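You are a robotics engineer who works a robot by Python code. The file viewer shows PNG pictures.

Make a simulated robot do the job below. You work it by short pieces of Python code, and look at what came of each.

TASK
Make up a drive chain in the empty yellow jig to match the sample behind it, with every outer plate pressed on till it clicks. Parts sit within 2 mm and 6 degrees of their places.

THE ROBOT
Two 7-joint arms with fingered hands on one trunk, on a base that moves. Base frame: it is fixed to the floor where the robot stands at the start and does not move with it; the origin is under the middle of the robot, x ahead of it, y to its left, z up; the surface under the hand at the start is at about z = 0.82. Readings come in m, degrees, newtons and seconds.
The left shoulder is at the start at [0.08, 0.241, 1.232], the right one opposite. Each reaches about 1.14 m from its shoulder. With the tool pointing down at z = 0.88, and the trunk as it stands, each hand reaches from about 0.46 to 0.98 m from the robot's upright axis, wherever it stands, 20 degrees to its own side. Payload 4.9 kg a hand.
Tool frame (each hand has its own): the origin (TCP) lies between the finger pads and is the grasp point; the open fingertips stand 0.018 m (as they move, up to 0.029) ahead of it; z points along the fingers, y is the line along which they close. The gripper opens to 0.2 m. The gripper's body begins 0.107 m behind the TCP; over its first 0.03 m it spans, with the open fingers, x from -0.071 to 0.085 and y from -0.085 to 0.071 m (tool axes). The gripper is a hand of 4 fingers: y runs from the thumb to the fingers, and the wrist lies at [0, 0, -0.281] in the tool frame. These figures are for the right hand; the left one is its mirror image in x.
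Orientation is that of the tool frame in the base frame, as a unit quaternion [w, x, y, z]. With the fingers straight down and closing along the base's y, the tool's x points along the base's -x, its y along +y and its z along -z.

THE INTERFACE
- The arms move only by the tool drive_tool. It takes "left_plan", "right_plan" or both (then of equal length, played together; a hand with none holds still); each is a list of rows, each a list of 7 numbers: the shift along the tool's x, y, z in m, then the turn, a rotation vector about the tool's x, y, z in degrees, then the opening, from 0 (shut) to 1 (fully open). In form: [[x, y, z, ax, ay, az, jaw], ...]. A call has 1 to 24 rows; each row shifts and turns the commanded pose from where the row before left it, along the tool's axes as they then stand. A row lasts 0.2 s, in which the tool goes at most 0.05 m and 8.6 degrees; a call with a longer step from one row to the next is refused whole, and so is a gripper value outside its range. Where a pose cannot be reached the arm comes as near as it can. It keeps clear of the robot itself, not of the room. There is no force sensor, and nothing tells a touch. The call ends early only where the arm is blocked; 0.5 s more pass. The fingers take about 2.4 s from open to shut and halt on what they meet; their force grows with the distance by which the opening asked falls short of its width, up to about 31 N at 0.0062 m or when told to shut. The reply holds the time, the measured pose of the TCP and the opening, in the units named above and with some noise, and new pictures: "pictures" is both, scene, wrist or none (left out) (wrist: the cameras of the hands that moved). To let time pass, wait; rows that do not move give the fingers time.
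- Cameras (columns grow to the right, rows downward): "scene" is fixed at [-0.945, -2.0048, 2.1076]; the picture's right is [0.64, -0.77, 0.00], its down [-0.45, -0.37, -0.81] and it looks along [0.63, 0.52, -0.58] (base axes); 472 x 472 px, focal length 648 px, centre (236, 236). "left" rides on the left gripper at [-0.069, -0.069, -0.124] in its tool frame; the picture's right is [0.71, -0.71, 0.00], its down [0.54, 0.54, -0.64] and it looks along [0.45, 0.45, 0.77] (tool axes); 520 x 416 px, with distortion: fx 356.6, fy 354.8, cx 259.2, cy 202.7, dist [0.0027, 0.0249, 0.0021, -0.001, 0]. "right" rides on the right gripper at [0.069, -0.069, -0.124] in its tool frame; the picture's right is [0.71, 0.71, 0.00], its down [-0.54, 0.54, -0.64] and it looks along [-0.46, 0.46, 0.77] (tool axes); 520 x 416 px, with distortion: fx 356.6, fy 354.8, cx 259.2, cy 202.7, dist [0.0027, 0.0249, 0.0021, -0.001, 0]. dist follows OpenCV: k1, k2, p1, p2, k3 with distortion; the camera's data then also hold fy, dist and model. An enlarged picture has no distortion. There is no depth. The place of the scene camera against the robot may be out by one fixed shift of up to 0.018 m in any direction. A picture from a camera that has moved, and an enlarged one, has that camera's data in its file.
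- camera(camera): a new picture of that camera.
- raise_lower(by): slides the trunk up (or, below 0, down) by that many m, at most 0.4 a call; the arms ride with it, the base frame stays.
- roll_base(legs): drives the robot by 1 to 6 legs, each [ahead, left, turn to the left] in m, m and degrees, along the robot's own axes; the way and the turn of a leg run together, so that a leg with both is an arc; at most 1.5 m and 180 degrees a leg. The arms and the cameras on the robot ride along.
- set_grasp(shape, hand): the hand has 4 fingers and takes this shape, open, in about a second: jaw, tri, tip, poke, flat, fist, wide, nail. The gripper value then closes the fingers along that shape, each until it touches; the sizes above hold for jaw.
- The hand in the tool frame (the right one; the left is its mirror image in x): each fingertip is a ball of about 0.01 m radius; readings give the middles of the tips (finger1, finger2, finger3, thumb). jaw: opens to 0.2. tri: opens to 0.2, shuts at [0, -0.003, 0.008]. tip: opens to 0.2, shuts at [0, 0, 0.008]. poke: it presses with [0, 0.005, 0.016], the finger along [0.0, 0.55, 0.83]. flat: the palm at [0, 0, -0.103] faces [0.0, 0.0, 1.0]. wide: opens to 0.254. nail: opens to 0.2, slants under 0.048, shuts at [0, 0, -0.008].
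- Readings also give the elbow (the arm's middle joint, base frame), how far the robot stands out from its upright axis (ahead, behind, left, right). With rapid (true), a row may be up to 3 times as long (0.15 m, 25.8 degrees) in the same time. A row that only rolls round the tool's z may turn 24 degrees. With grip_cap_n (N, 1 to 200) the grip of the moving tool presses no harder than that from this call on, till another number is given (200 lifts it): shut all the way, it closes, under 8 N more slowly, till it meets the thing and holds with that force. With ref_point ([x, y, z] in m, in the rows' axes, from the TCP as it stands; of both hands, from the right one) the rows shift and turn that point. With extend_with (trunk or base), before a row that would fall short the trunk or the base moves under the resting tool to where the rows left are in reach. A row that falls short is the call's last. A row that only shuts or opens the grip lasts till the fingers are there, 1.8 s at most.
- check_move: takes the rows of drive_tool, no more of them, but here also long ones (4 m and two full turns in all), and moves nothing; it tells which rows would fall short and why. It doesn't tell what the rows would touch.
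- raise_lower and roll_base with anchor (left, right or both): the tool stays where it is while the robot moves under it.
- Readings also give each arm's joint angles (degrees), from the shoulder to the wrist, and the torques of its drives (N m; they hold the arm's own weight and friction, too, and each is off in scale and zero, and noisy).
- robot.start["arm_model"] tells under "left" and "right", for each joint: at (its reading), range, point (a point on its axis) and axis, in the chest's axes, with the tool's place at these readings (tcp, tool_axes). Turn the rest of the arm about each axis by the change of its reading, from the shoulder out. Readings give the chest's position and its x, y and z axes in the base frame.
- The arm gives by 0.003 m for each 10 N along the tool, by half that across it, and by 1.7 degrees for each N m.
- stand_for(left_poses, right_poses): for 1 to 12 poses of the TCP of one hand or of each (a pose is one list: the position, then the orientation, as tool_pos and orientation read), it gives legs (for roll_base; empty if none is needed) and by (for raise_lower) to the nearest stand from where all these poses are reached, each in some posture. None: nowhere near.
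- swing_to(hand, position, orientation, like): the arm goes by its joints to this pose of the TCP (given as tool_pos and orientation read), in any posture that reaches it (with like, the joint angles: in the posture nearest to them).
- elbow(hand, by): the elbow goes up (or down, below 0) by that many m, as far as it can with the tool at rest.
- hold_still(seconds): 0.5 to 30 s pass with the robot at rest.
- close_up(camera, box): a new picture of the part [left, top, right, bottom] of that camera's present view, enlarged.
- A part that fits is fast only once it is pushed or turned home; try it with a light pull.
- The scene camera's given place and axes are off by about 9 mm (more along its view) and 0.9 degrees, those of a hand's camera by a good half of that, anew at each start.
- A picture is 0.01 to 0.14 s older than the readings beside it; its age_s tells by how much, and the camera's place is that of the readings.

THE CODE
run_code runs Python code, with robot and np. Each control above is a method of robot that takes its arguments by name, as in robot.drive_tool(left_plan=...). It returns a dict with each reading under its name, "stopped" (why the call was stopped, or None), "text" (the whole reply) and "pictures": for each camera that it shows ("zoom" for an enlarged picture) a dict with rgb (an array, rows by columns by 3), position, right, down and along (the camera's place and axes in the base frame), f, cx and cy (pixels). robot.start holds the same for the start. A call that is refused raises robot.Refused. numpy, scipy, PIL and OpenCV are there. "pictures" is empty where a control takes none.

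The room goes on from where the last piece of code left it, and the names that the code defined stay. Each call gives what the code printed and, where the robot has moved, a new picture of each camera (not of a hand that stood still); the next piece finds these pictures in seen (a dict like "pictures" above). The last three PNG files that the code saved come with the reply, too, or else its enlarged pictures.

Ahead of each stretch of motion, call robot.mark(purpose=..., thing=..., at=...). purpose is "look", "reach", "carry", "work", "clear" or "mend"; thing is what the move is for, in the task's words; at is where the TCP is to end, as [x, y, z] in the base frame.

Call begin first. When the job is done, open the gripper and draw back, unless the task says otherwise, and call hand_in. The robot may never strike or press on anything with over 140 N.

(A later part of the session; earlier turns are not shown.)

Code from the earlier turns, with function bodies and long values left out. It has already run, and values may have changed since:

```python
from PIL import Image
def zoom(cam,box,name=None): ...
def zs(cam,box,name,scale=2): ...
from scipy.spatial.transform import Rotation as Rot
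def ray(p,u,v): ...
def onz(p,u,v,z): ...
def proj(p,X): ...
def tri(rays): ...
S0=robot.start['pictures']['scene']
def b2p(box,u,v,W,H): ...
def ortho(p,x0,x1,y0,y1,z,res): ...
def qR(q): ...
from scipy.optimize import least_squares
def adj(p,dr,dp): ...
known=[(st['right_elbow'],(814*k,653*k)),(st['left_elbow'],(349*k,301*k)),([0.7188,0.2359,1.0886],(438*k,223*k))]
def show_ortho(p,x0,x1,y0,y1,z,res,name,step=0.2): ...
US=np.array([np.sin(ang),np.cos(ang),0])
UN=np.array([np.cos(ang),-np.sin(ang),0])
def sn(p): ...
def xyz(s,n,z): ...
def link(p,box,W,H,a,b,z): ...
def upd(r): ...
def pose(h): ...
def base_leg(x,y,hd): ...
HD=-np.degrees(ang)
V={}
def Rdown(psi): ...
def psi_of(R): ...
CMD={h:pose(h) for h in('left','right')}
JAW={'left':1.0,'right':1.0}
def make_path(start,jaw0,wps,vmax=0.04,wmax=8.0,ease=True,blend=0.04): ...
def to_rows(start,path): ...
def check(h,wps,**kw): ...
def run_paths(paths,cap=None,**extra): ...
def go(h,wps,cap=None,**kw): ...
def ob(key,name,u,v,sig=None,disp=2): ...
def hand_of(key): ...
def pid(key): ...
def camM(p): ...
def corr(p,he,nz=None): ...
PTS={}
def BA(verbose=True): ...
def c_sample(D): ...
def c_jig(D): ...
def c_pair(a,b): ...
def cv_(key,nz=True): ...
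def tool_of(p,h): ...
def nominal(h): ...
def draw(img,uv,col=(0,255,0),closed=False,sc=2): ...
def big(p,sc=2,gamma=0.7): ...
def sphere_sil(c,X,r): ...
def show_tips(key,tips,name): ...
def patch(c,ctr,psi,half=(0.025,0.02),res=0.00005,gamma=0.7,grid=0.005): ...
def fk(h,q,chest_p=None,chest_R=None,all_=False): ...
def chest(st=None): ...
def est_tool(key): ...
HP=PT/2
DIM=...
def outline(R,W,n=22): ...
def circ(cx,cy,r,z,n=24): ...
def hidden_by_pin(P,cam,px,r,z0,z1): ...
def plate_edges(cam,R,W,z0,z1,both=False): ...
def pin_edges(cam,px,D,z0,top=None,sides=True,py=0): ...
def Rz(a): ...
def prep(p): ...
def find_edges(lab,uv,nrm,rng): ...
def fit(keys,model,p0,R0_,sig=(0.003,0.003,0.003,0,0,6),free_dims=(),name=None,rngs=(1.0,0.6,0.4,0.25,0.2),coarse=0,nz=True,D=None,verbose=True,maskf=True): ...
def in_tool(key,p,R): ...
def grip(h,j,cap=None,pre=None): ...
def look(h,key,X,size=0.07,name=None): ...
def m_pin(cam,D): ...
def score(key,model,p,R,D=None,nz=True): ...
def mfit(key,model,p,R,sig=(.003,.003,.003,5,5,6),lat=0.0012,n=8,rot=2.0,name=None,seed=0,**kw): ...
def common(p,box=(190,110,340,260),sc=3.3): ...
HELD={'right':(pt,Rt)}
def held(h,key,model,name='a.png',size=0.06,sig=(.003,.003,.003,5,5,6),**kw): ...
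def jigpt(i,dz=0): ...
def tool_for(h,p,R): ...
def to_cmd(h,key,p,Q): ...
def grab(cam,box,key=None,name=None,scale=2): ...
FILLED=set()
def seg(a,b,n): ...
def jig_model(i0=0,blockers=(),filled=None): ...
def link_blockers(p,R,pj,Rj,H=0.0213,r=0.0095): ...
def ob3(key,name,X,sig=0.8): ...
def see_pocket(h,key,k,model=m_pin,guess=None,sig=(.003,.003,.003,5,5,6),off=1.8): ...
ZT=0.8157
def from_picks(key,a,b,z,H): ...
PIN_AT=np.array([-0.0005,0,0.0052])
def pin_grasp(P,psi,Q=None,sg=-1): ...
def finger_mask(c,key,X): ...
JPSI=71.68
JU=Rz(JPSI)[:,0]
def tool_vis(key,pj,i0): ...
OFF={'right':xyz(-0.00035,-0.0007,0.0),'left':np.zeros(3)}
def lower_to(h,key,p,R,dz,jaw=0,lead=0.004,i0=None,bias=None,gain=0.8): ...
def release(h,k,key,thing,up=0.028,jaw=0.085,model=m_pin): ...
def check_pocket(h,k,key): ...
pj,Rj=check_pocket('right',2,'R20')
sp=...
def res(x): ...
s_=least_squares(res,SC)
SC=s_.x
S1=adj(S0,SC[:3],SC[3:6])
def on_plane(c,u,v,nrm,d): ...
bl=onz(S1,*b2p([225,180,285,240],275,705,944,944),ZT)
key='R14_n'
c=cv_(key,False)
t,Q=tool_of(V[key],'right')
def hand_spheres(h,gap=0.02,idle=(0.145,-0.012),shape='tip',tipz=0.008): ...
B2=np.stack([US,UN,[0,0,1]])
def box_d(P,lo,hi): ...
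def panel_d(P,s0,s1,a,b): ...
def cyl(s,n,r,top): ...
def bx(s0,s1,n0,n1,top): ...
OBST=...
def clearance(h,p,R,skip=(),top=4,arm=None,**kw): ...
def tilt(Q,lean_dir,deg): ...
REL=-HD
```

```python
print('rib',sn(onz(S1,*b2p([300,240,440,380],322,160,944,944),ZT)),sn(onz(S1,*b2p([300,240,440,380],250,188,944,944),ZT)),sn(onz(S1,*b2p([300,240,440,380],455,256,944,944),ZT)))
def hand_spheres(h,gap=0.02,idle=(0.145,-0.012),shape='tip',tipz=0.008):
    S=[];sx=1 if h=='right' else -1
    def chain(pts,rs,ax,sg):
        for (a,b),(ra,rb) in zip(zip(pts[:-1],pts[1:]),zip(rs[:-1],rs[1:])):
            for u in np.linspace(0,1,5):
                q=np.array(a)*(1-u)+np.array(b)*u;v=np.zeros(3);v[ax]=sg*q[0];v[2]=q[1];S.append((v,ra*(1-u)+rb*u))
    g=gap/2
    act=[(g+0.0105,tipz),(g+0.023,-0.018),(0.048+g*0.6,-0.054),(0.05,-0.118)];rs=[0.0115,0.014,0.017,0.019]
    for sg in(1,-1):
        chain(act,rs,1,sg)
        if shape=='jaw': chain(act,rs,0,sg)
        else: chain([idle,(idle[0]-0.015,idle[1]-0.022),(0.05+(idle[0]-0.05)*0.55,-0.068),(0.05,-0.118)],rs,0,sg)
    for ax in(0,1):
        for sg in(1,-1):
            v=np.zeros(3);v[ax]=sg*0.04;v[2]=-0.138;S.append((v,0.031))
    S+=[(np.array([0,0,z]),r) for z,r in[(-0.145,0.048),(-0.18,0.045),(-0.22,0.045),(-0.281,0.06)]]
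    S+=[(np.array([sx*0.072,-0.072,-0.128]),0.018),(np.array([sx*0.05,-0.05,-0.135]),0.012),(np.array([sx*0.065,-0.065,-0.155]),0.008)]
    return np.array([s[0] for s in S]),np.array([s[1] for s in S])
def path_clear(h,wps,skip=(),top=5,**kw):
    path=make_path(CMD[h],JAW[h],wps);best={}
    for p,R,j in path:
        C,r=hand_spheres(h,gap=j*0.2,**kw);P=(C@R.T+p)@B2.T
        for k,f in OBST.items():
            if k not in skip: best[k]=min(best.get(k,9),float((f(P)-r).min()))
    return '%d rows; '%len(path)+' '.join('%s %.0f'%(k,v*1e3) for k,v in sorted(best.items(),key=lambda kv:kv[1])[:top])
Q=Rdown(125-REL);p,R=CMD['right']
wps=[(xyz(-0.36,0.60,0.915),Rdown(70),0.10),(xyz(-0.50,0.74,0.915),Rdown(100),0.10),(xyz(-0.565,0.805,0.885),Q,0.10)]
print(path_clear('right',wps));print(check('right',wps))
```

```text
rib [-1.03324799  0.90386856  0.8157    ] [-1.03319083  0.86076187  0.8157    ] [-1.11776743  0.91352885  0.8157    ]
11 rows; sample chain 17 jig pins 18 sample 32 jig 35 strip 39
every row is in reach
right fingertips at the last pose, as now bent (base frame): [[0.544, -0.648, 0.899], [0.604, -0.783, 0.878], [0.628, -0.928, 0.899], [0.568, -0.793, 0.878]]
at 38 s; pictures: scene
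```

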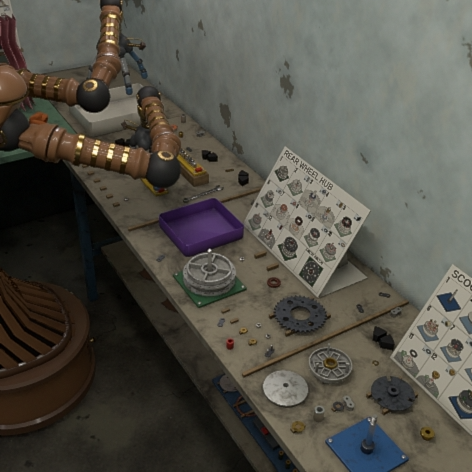

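```python
OBST['poster leg']=lambda P:np.minimum(box_d(P,[-0.782,0.72,0],[-0.776,0.905,0.95]),box_d(P,[-1.036,0.72,0],[-1.03,0.905,0.95]))
robot.mark(purpose='reach',thing='dark pin link by the poster',at=list(xyz(-0.617,0.829,0.842)))
r=go('right',wps)
look('right','R21',xyz(-0.61,0.822,0.825),0.07)
P3=mfit('R21',m_pin,xyz(-0.611,0.822,ZT),Rz(135-REL),sig=(.003,.003,.002,0,0,8),coarse=0.006,name='a.png')
grab('right',[0,100,520,416],'R21w');Image.fromarray(big(V['R21w'],2,0.6)).save('b.png')
```

```text
right t 40.6 sn [-0.5625  0.8053  0.8862] err mm [1.  2.3 1.2] deg [0.23 0.12 0.15] gap 0.0202 j [40.7, 82.8, -87.5, 68.9, 82.4, -89.5, -6.9]
score 0.22 fit ['R21'] sn [-0.6057  0.819   0.8162] psi 123.64 tilt [0. 0.] inl 17/24 sd [0.72 0.82 1.84 1.56] {}
at 41 s; pictures: scene, right, a.png, b.png
```

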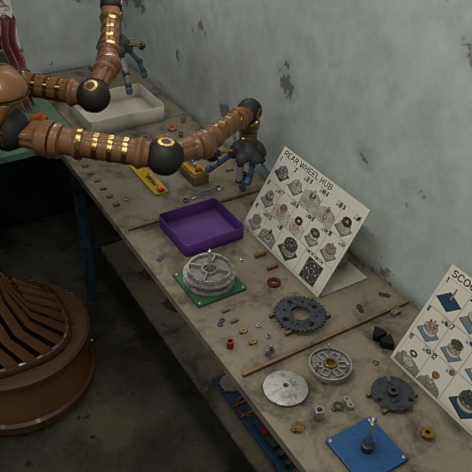

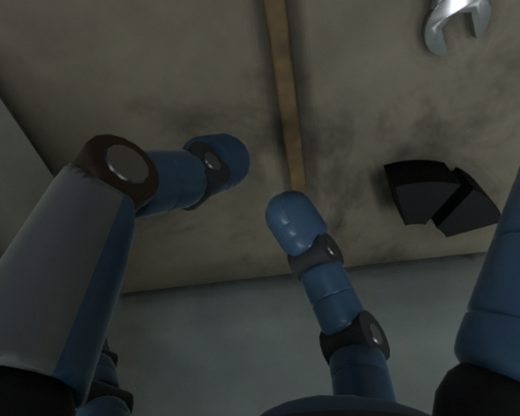

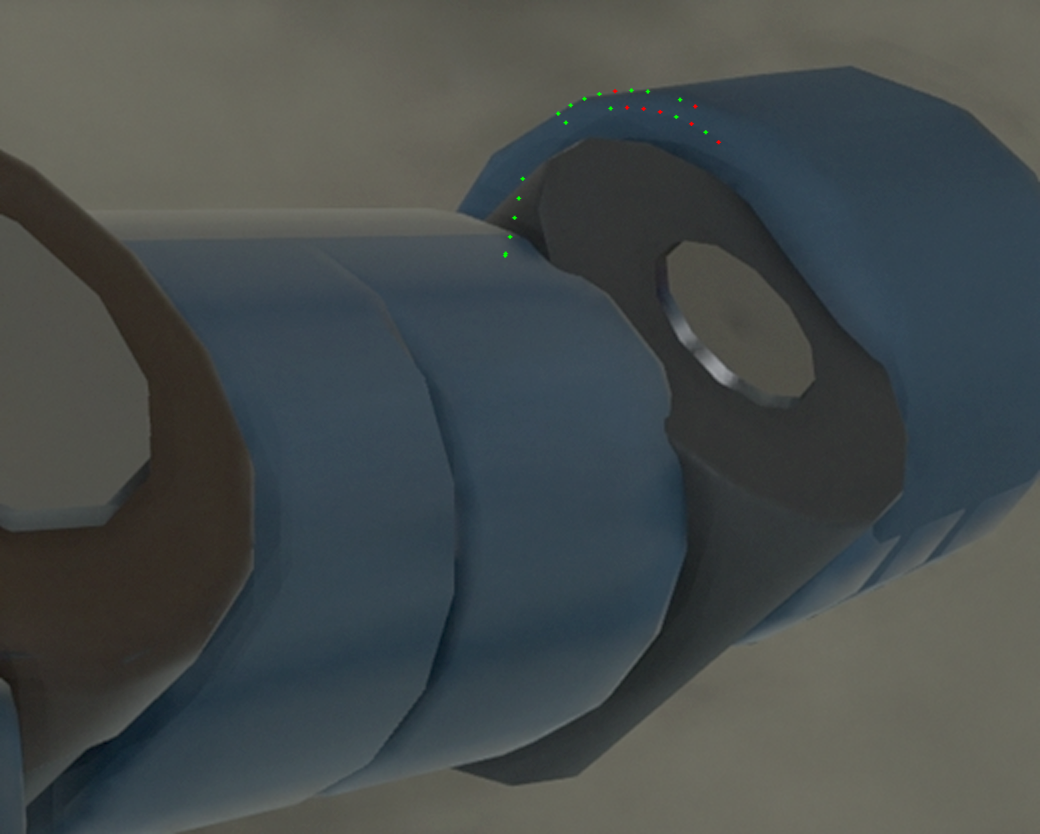

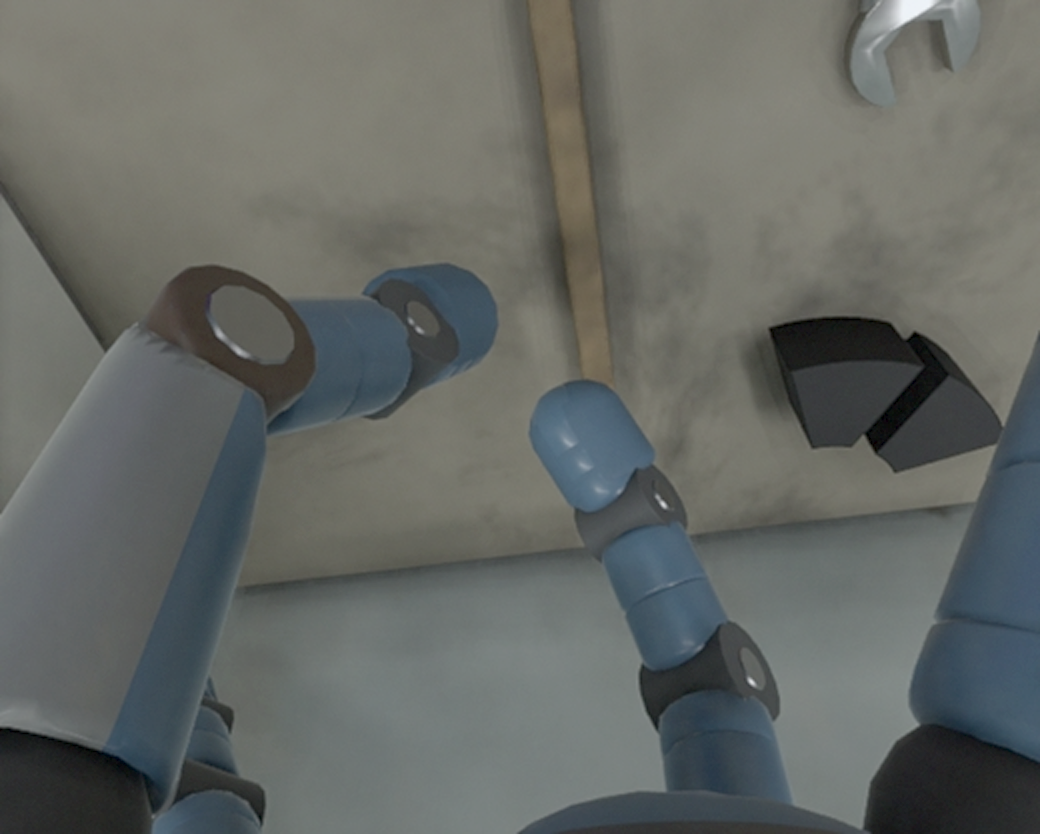

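```python
c=cv_('R21w')
print([np.round(sn(onz(c,u/2,v/2,ZT)),3) for u,v in[(245,588),(600,547),(975,503),(0,185),(105,350)]])
wps=[(xyz(-0.616,0.828,0.868),Q,0.09,0.025)]
print(path_clear('right',wps))
r=go('right',wps)
look('right','R22',xyz(-0.61,0.822,0.825),0.07)
P3=mfit('R22',m_pin,xyz(-0.611,0.822,ZT),Rz(135-REL),sig=(.003,.003,.002,0,0,8),coarse=0.006,name='a.png')
```

```text
[array([-0.708,  0.944,  0.816]), array([-0.552,  0.944,  0.816]), array([-0.404,  0.944,  0.816]), array([-0.7  ,  0.76 ,  0.816]), array([-0.701,  0.816,  0.816])]
4 rows; poster 22 wall 22 poster leg 30 strip 37 sample chain 42
right t 41.9 sn [-0.6142  0.8262  0.8708] err mm [-1.2  2.3  2.8] deg [ 0.09 -0.07 -0.1 ] gap 0.0177 j [40.1, 82.3, -87.7, 60.2, 82.1, -87.9, -14.9]
score 0.71 fit ['R22'] sn [-0.6101  0.8222  0.8169] psi 111.58 tilt [0. 0.] inl 140/148 sd [0.15 0.06 0.31 0.13] {}
at 42 s; pictures: scene, right, a.png
```

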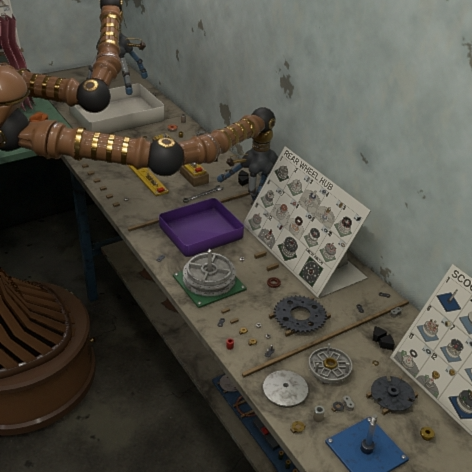

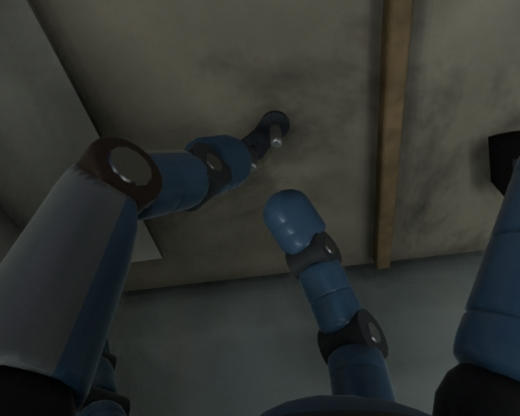

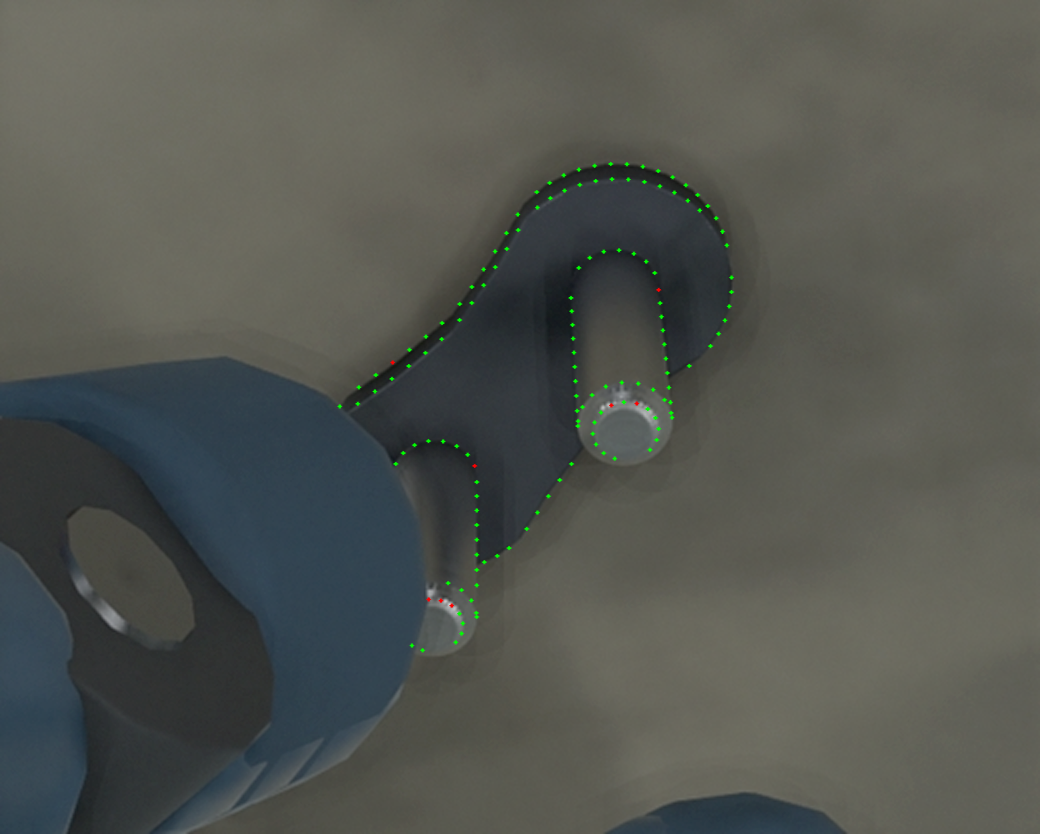

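```python
def descend_pin(h,key,P,Q,key2,sg=-1,jaw=0.085):
    gp,gQ=pin_grasp(P,None,Q,sg);tp,tQ=to_cmd(h,key,gp,gQ)
    ax=-tQ[:,2];wps=[(tp+ax*0.017,tQ,jaw,0.008),(tp,tQ,jaw,0.006)]
    print(path_clear(h,wps))
    r=go(h,wps)
    look(h,key2,P[0]+[0,0,0.01],0.06)
    p_,R_=mfit(key2,m_pin,*P,sig=(.003,.003,.003,0,0,3),name='a.png');HELD[h]=in_tool(key2,p_,R_);pt,Rt=HELD[h]
    e=pt+Rt@[sg*HP,0,DIM['H']]-PIN_AT;print('pin error',np.round(e*1e3,2));return e
def close_on(h,e,cap=12,tol=(0.0006,0.0012,0.0008)):
    p,R=CMD[h];pre=[]
    if (np.abs(e)>tol).any():
        pre=[(p+R@e*0.8,R,JAW[h])]*2;HELD[h]=(HELD[h][0]-e*0.8,HELD[h][1])
    return grip(h,0.0,cap=cap,pre=pre)
e=descend_pin('right','R22',P3,Rdown(95),'R23',jaw=0.09)
if np.abs(e).max()<0.002:
    close_on('right',e);held('right','R24',m_pin,name='b.png')
```

```text
6 rows; poster leg 13 poster 17 wrench 19 wall 28 strip 45
right t 43.6 sn [-0.6168  0.8279  0.8412] err mm [-0.2  2.   0.8] deg [ 0.03 -0.02  0.33] gap 0.0182 j [39.5, 81.1, -89.0, 58.6, 81.5, -86.0, -4.4]
score 0.75 fit ['R23'] sn [-0.6107  0.8215  0.8159] psi 111.50 tilt [0. 0.] inl 147/164 sd [0.1  0.07 0.2  0.1 ] {}
pin error [ 1.25 -0.84 -0.68]
right t 46.4 sn [-0.6165  0.8268  0.8419] err mm [-0.3  1.7  0.9] deg [ 0.03 -0.02  0.33] gap 0.002 j [39.8, 81.1, -89.0, 59.2, 81.5, -86.1, -4.0]
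tips [[0.1242, 0.0002, 0.0032], [-0.0003, 0.0097, 0.008], [-0.1182, -0.0001, 0.0061], [-0.0002, -0.0095, 0.0079]] tq [-0.4, 45.3, 11.51, 3.27, 0.33, -0.14, -0.18]
score 0.68 fit ['R24'] sn [-0.6107  0.8209  0.8164] psi 111.76 tilt [-1.5  0.1] inl 104/122 sd [0.11 0.08 0.22 0.15 0.17 0.16] {}
in tool mm [ 8.41 -2.28 25.03] yaw -16.4 up [ 0.022 -0.007 -1.   ] pin a top [-0.25  0.27  3.5 ]
at 46 s; pictures: scene, right, a.png, b.png
```

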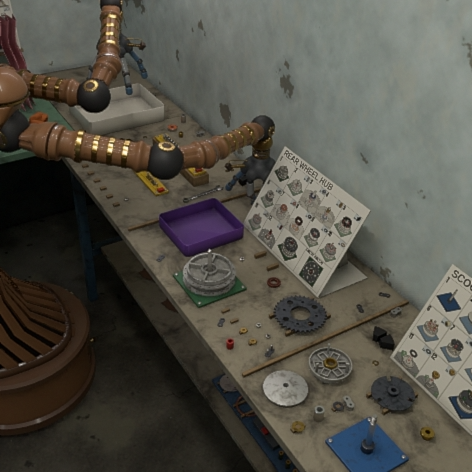

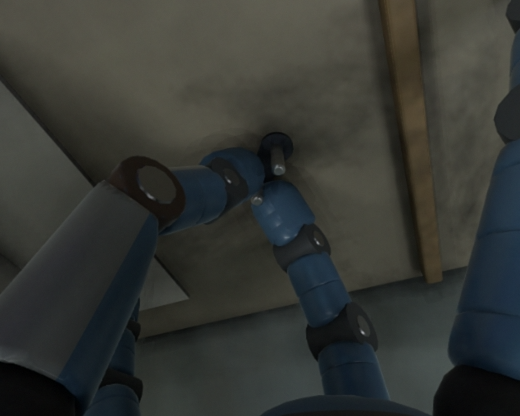

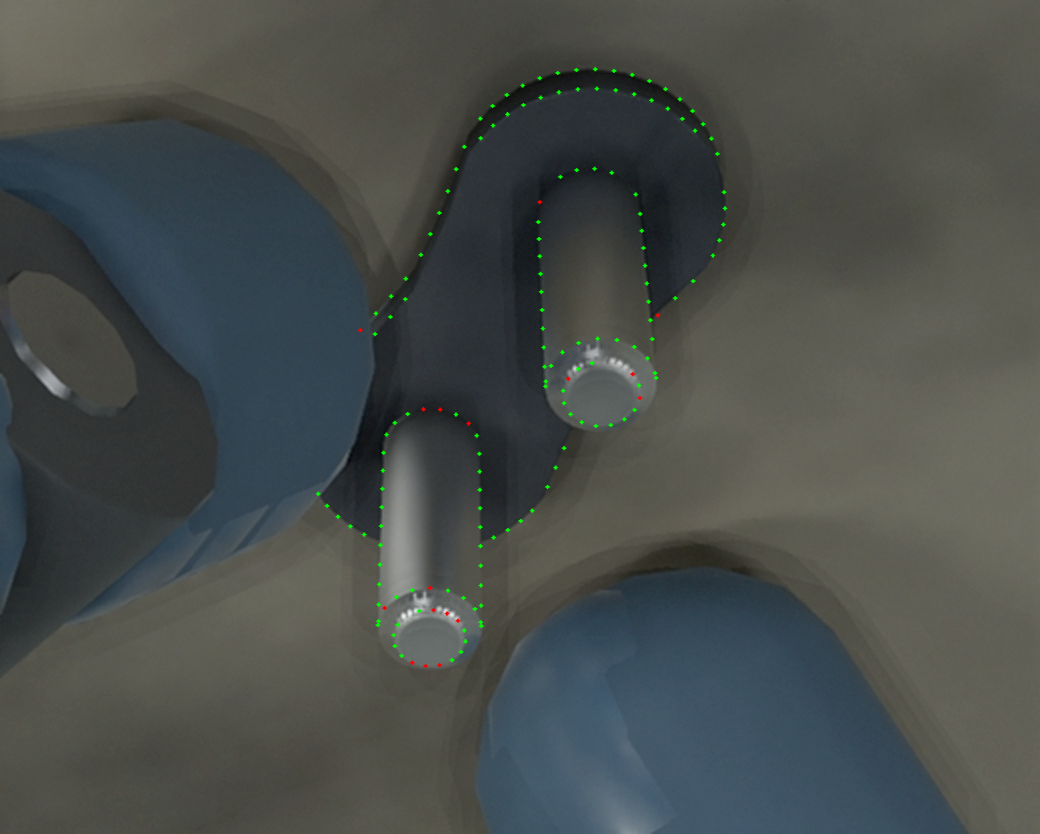

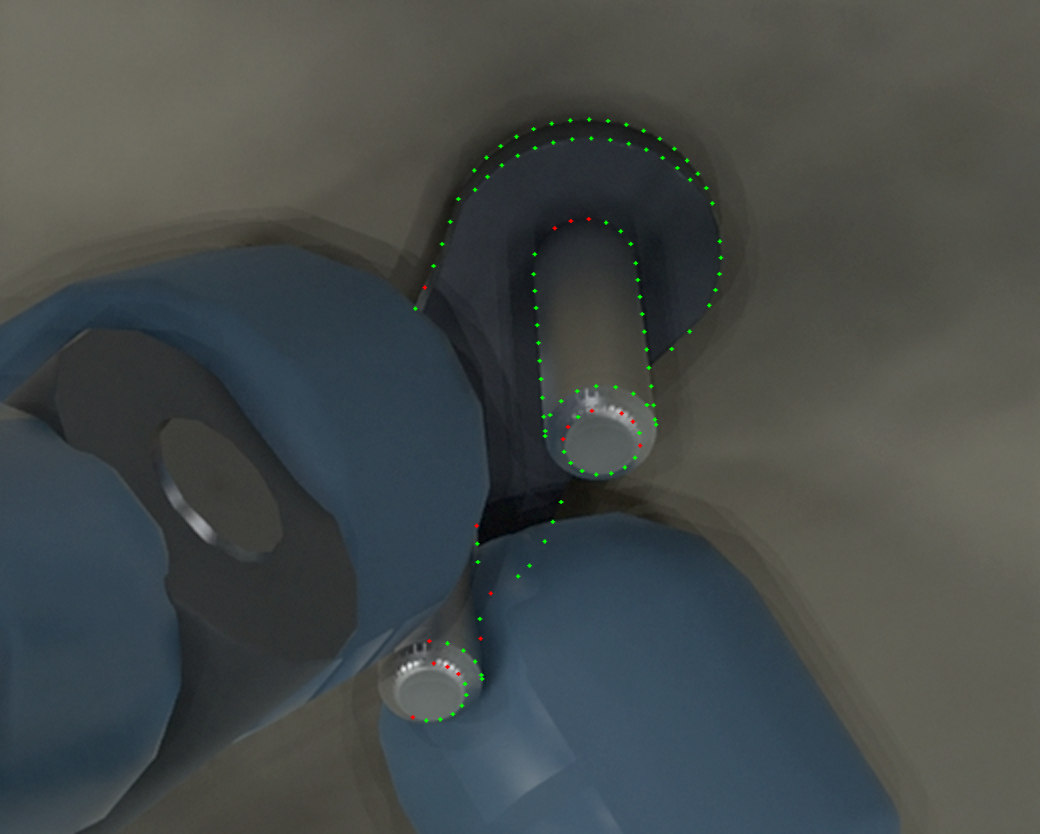

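```python
tp,tQ=to_cmd('right','R24',*tool_for('right',jigpt(5.5,0.011),Rz(JPSI)))
robot.mark(purpose='carry',thing='dark pin link',at=list(tp-[0,0,0.011]))
p,R=CMD['right']
wps=[(p+[0,0,0.03],R,0,0.012),(xyz(-0.54,0.78,0.915),Rdown(90),0),(xyz(-0.33,0.60,0.925),Rdown(62),0),(tp+[0,0,0.032],tQ,0),(tp,tQ,0,0.014)]
print(path_clear('right',wps,idle=(0.115,0.006)))
r=go('right',wps)
pl,Rl,pj,Rj=see_pocket('right','R25',3)
```

```text
18 rows; jig pins -6 jig 12 sample chain 13 poster 15 strip 18
right t 51.0 sn [-0.2636  0.5597  0.8599] err mm [-0.8  0.7 -0.1] deg [ 0.12  0.04 -0.09] gap 0.0018 j [33.7, 76.5, -91.7, 113.1, 77.1, -92.3, 96.0]
score 0.70 fit ['R25'] sn [-0.2568  0.5586  0.8343] psi 71.09 tilt [-4.   1.7] inl 103/119 sd [0.05 0.12 0.24 0.16 0.14 0.17] {}
in tool mm [ 7.63 -2.41 25.68] yaw -16.2 up [ 0.097 -0.    -0.995] pin a top [0.6  0.23 3.58]
fit ['R25', 'R25k'] sn [-0.2534  0.558   0.8254] psi 71.71 tilt [0. 0.] inl 166/189 sd [0.05 0.08 0.2  0.05] {}
link in pocket axes mm [-3.46 -0.6   8.89] yaw -0.62 score 0.19
at 51 s; pictures: scene, right, a.png, b.png
```

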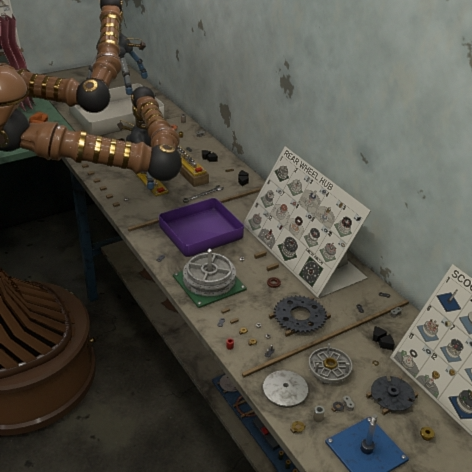

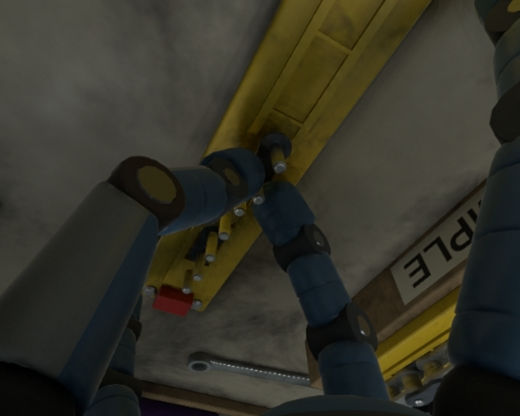

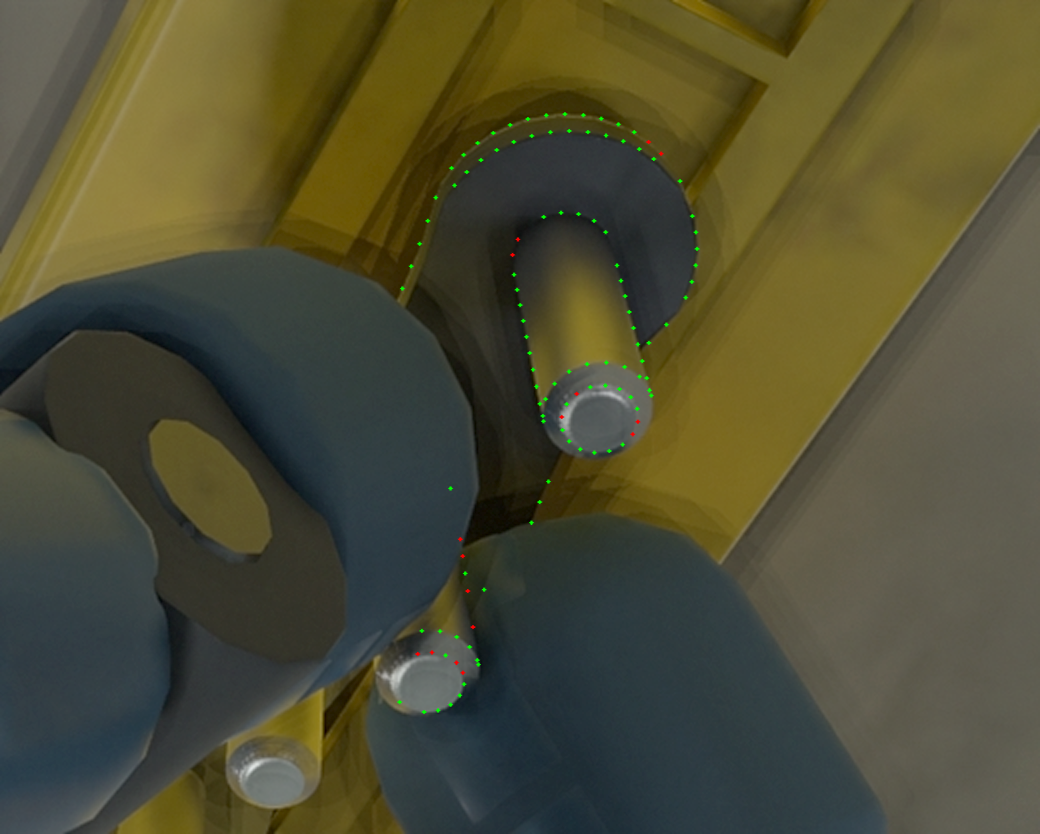

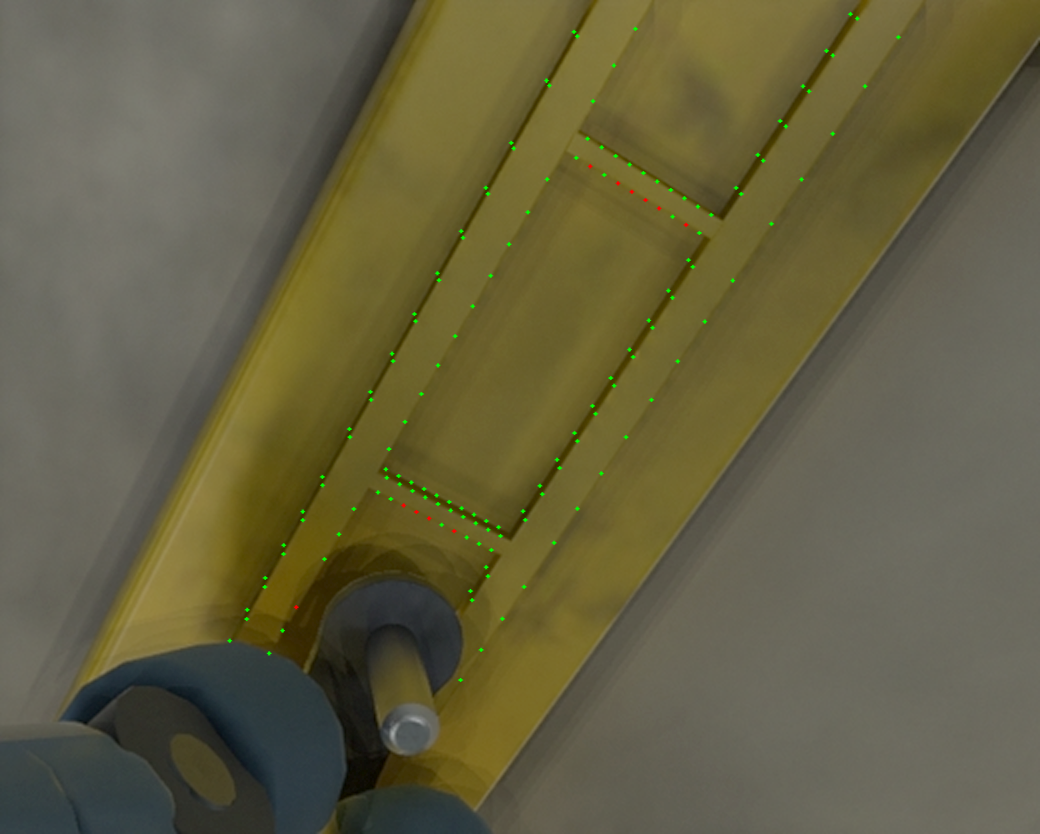

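```python
def partial(pl,Rl,pj,Rj,keep,sg=-1):
    """target link pose that keeps a part of the present tilt but has the pinched point where it belongs"""
    Rr=Rot.from_matrix(Rj.T@Rl).as_rotvec();Rr[2]=0;R=Rj@Rot.from_rotvec(Rr*keep).as_matrix()
    piv=np.array([sg*HP,0,0.017]);return pj+Rj@piv-R@piv,R
p_,R_=partial(pl,Rl,pj,Rj,0.35)
r=lower_to('right','R25',p_+JU*0.0003,R_,0.0042,i0=5.5,gain=0.0)
print(clearance('right',*CMD['right'],idle=(0.115,0.006),gap=0.006,skip=('jig pins',)))
pl,Rl,pj,Rj=see_pocket('right','R26',3,guess=(pj,Rj))
```

```text
offset [-2.06 -0.18 -0.73]
right t 52.1 sn [-0.2606  0.5602  0.8546] err mm [ 1.   0.9 -0.1] deg [ 0.11 -0.38  0.18] gap 0.0018 j [35.3, 75.2, -91.9, 114.6, 75.1, -90.1, 94.9]
jig 2 table 13 sample 75 sample chain 84
score 0.70 fit ['R26'] sn [-0.2532  0.5603  0.8297] psi 71.77 tilt [-1.3  0.3] inl 107/123 sd [0.06 0.12 0.25 0.16 0.13 0.16] {}
in tool mm [ 7.63 -2.44 25.6 ] yaw -16.1 up [ 0.099 -0.    -0.995] pin a top [0.63 0.18 3.48]
fit ['R26', 'R26k'] sn [-0.2539  0.5594  0.8253] psi 71.66 tilt [0. 0.] inl 172/190 sd [0.06 0.11 0.26 0.05] {}
link in pocket axes mm [ 0.69 -0.85  4.38] yaw 0.11 score 0.20
at 52 s; pictures: scene, right, a.png, b.png
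```

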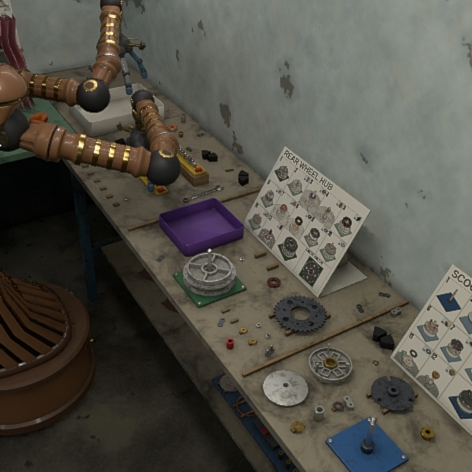

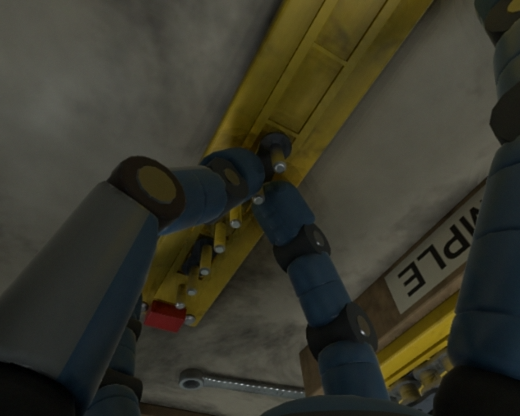

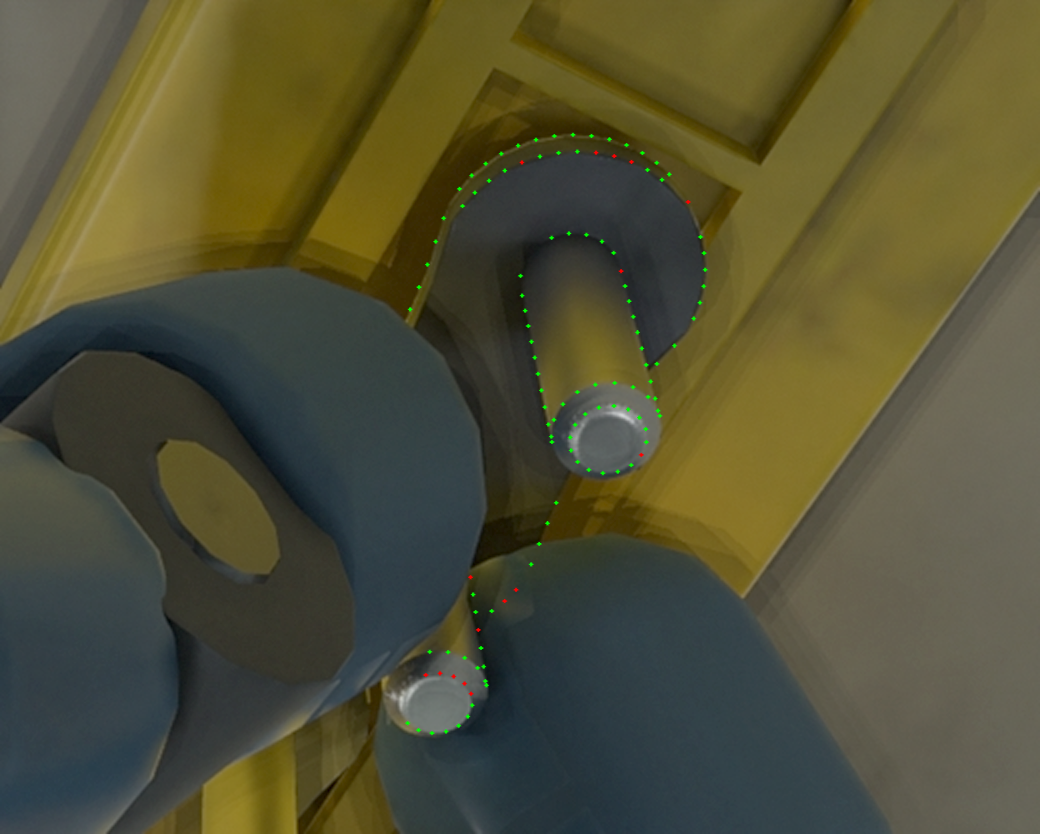

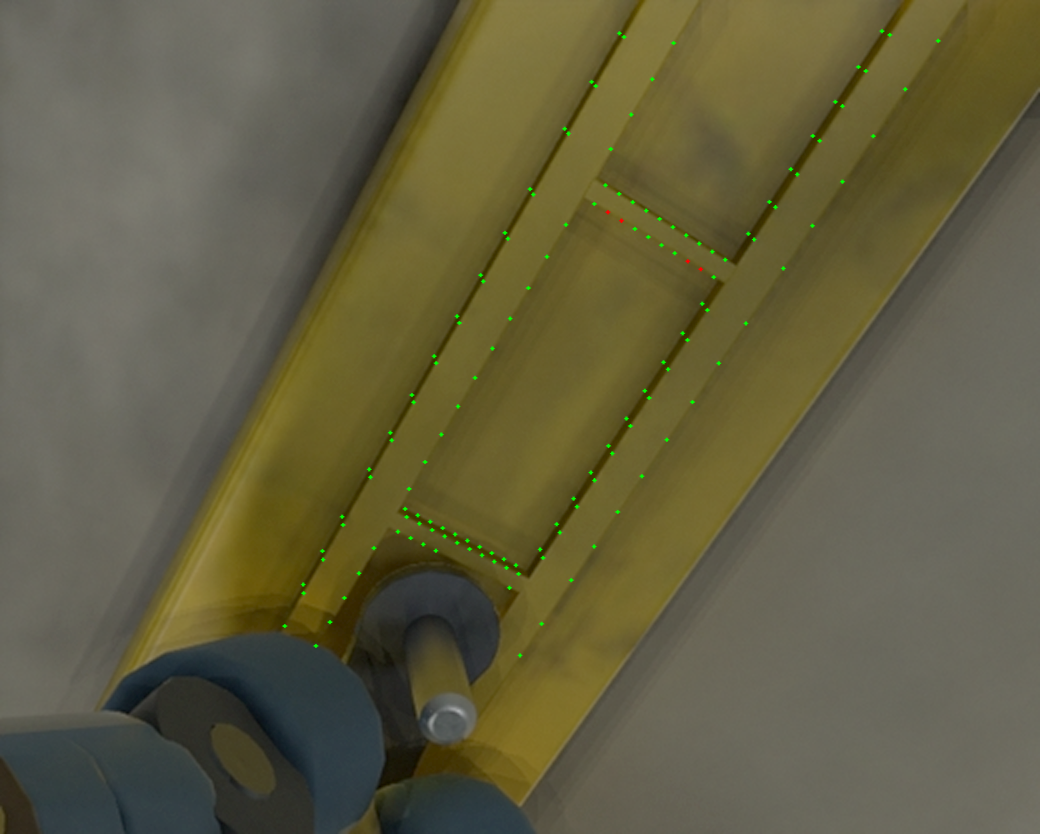

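```python
p_,R_=partial(pl,Rl,pj,Rj,1.0)
r=lower_to('right','R26',p_+JU*0.0003,R_,0.0003,i0=5.5,gain=0.6)
pl,Rl,pj,Rj=see_pocket('right','R27',3,guess=(pj,Rj))
```

```text
offset [-1.36  0.7  -0.44]
right t 53.1 sn [-0.2619  0.5579  0.8525] err mm [-1.   1.6  2.4] deg [ 0.11 -0.37  0.29] gap 0.0021 j [35.5, 75.0, -92.2, 114.8, 74.7, -90.0, 94.9]
score 0.65 fit ['R27'] sn [-0.2527  0.56    0.8277] psi 71.78 tilt [ 0.2 -1.5] inl 101/121 sd [0.07 0.12 0.26 0.17 0.14 0.21] {}
in tool mm [ 8.05 -2.01 25.07] yaw -16.2 up [ 0.065 -0.022 -0.998] pin a top [0.32 0.18 3.16]
fit ['R27', 'R27k'] sn [-0.2525  0.5595  0.8254] psi 71.59 tilt [0. 0.] inl 158/176 sd [0.06 0.1  0.24 0.05] {}
link in pocket axes mm [-0.22 -0.51  2.27] yaw 0.18 score 0.19
at 53 s; pictures: scene, a.png, b.png
```

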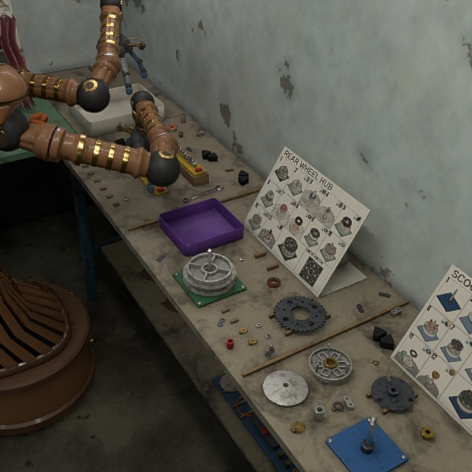

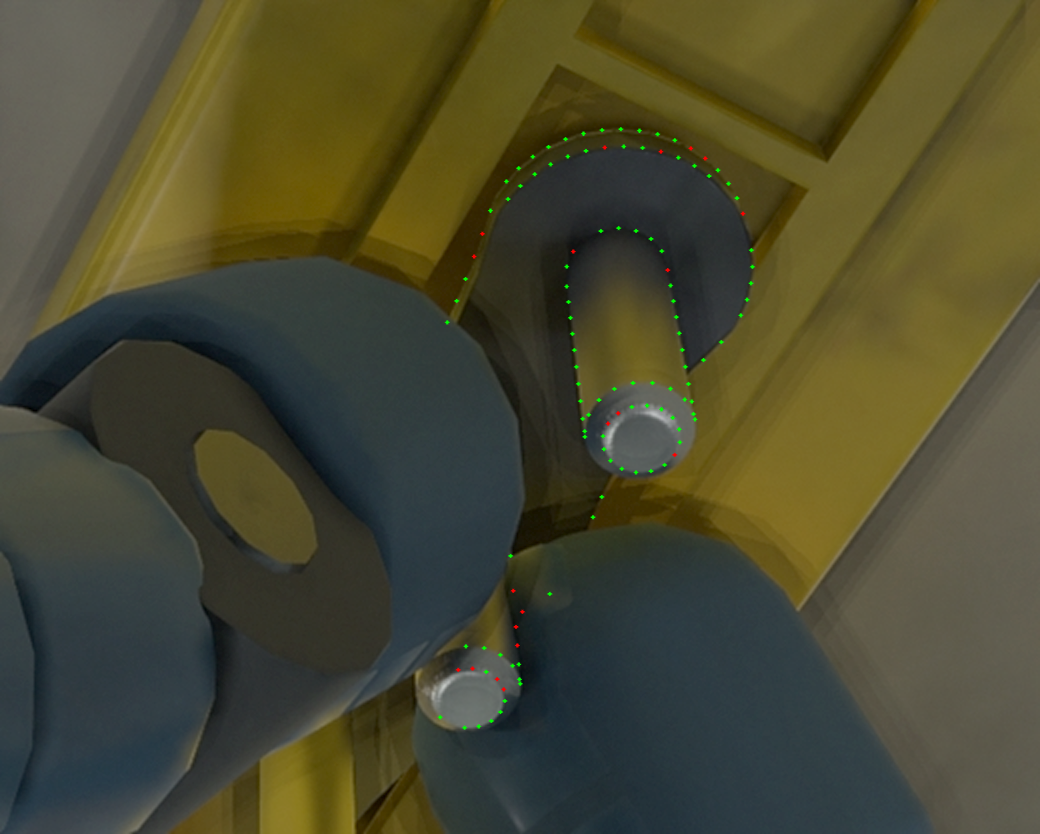

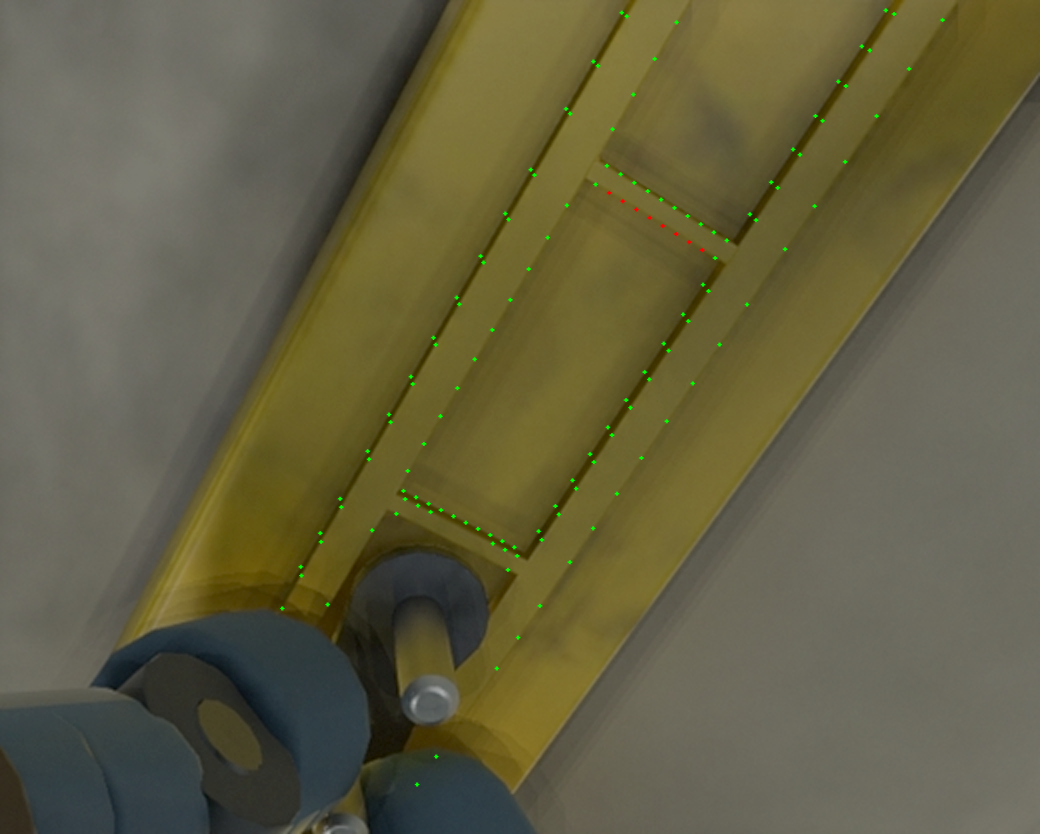

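```python
p,R=CMD['right'];JY=Rz(JPSI)[:,1];d=JY*0.0009+JU*0.0001
r=run_paths({'right':[(p+[0,0,0.0012]+d*0.5,R,0),(p+[0,0,0.0012]+d,R,0),(p+d,R,0)]})
pl,Rl,pj,Rj=see_pocket('right','R28',3,guess=(pj,Rj))
```

```text
right t 54.2 sn [-0.2621  0.5585  0.8504] err mm [0.3 0.9 0.3] deg [ 0.05 -0.27  0.24] gap 0.0022 j [35.4, 74.9, -92.2, 114.8, 74.6, -90.0, 95.1]
score 0.67 fit ['R28'] sn [-0.2536  0.5599  0.8254] psi 71.50 tilt [-1.5  0. ] inl 97/111 sd [0.06 0.12 0.24 0.16 0.13 0.17] {}
in tool mm [ 7.44 -1.8  25.8 ] yaw -15.9 up [ 0.1   -0.005 -0.995] pin a top [0.46 0.7  3.66]
fit ['R28', 'R28k'] sn [-0.2534  0.5601  0.8256] psi 71.65 tilt [0. 0.] inl 185/196 sd [0.06 0.1  0.24 0.05] {}
link in pocket axes mm [-0.14  0.2  -0.17] yaw -0.16 score 0.21
at 54 s; pictures: scene, a.png, b.png
```

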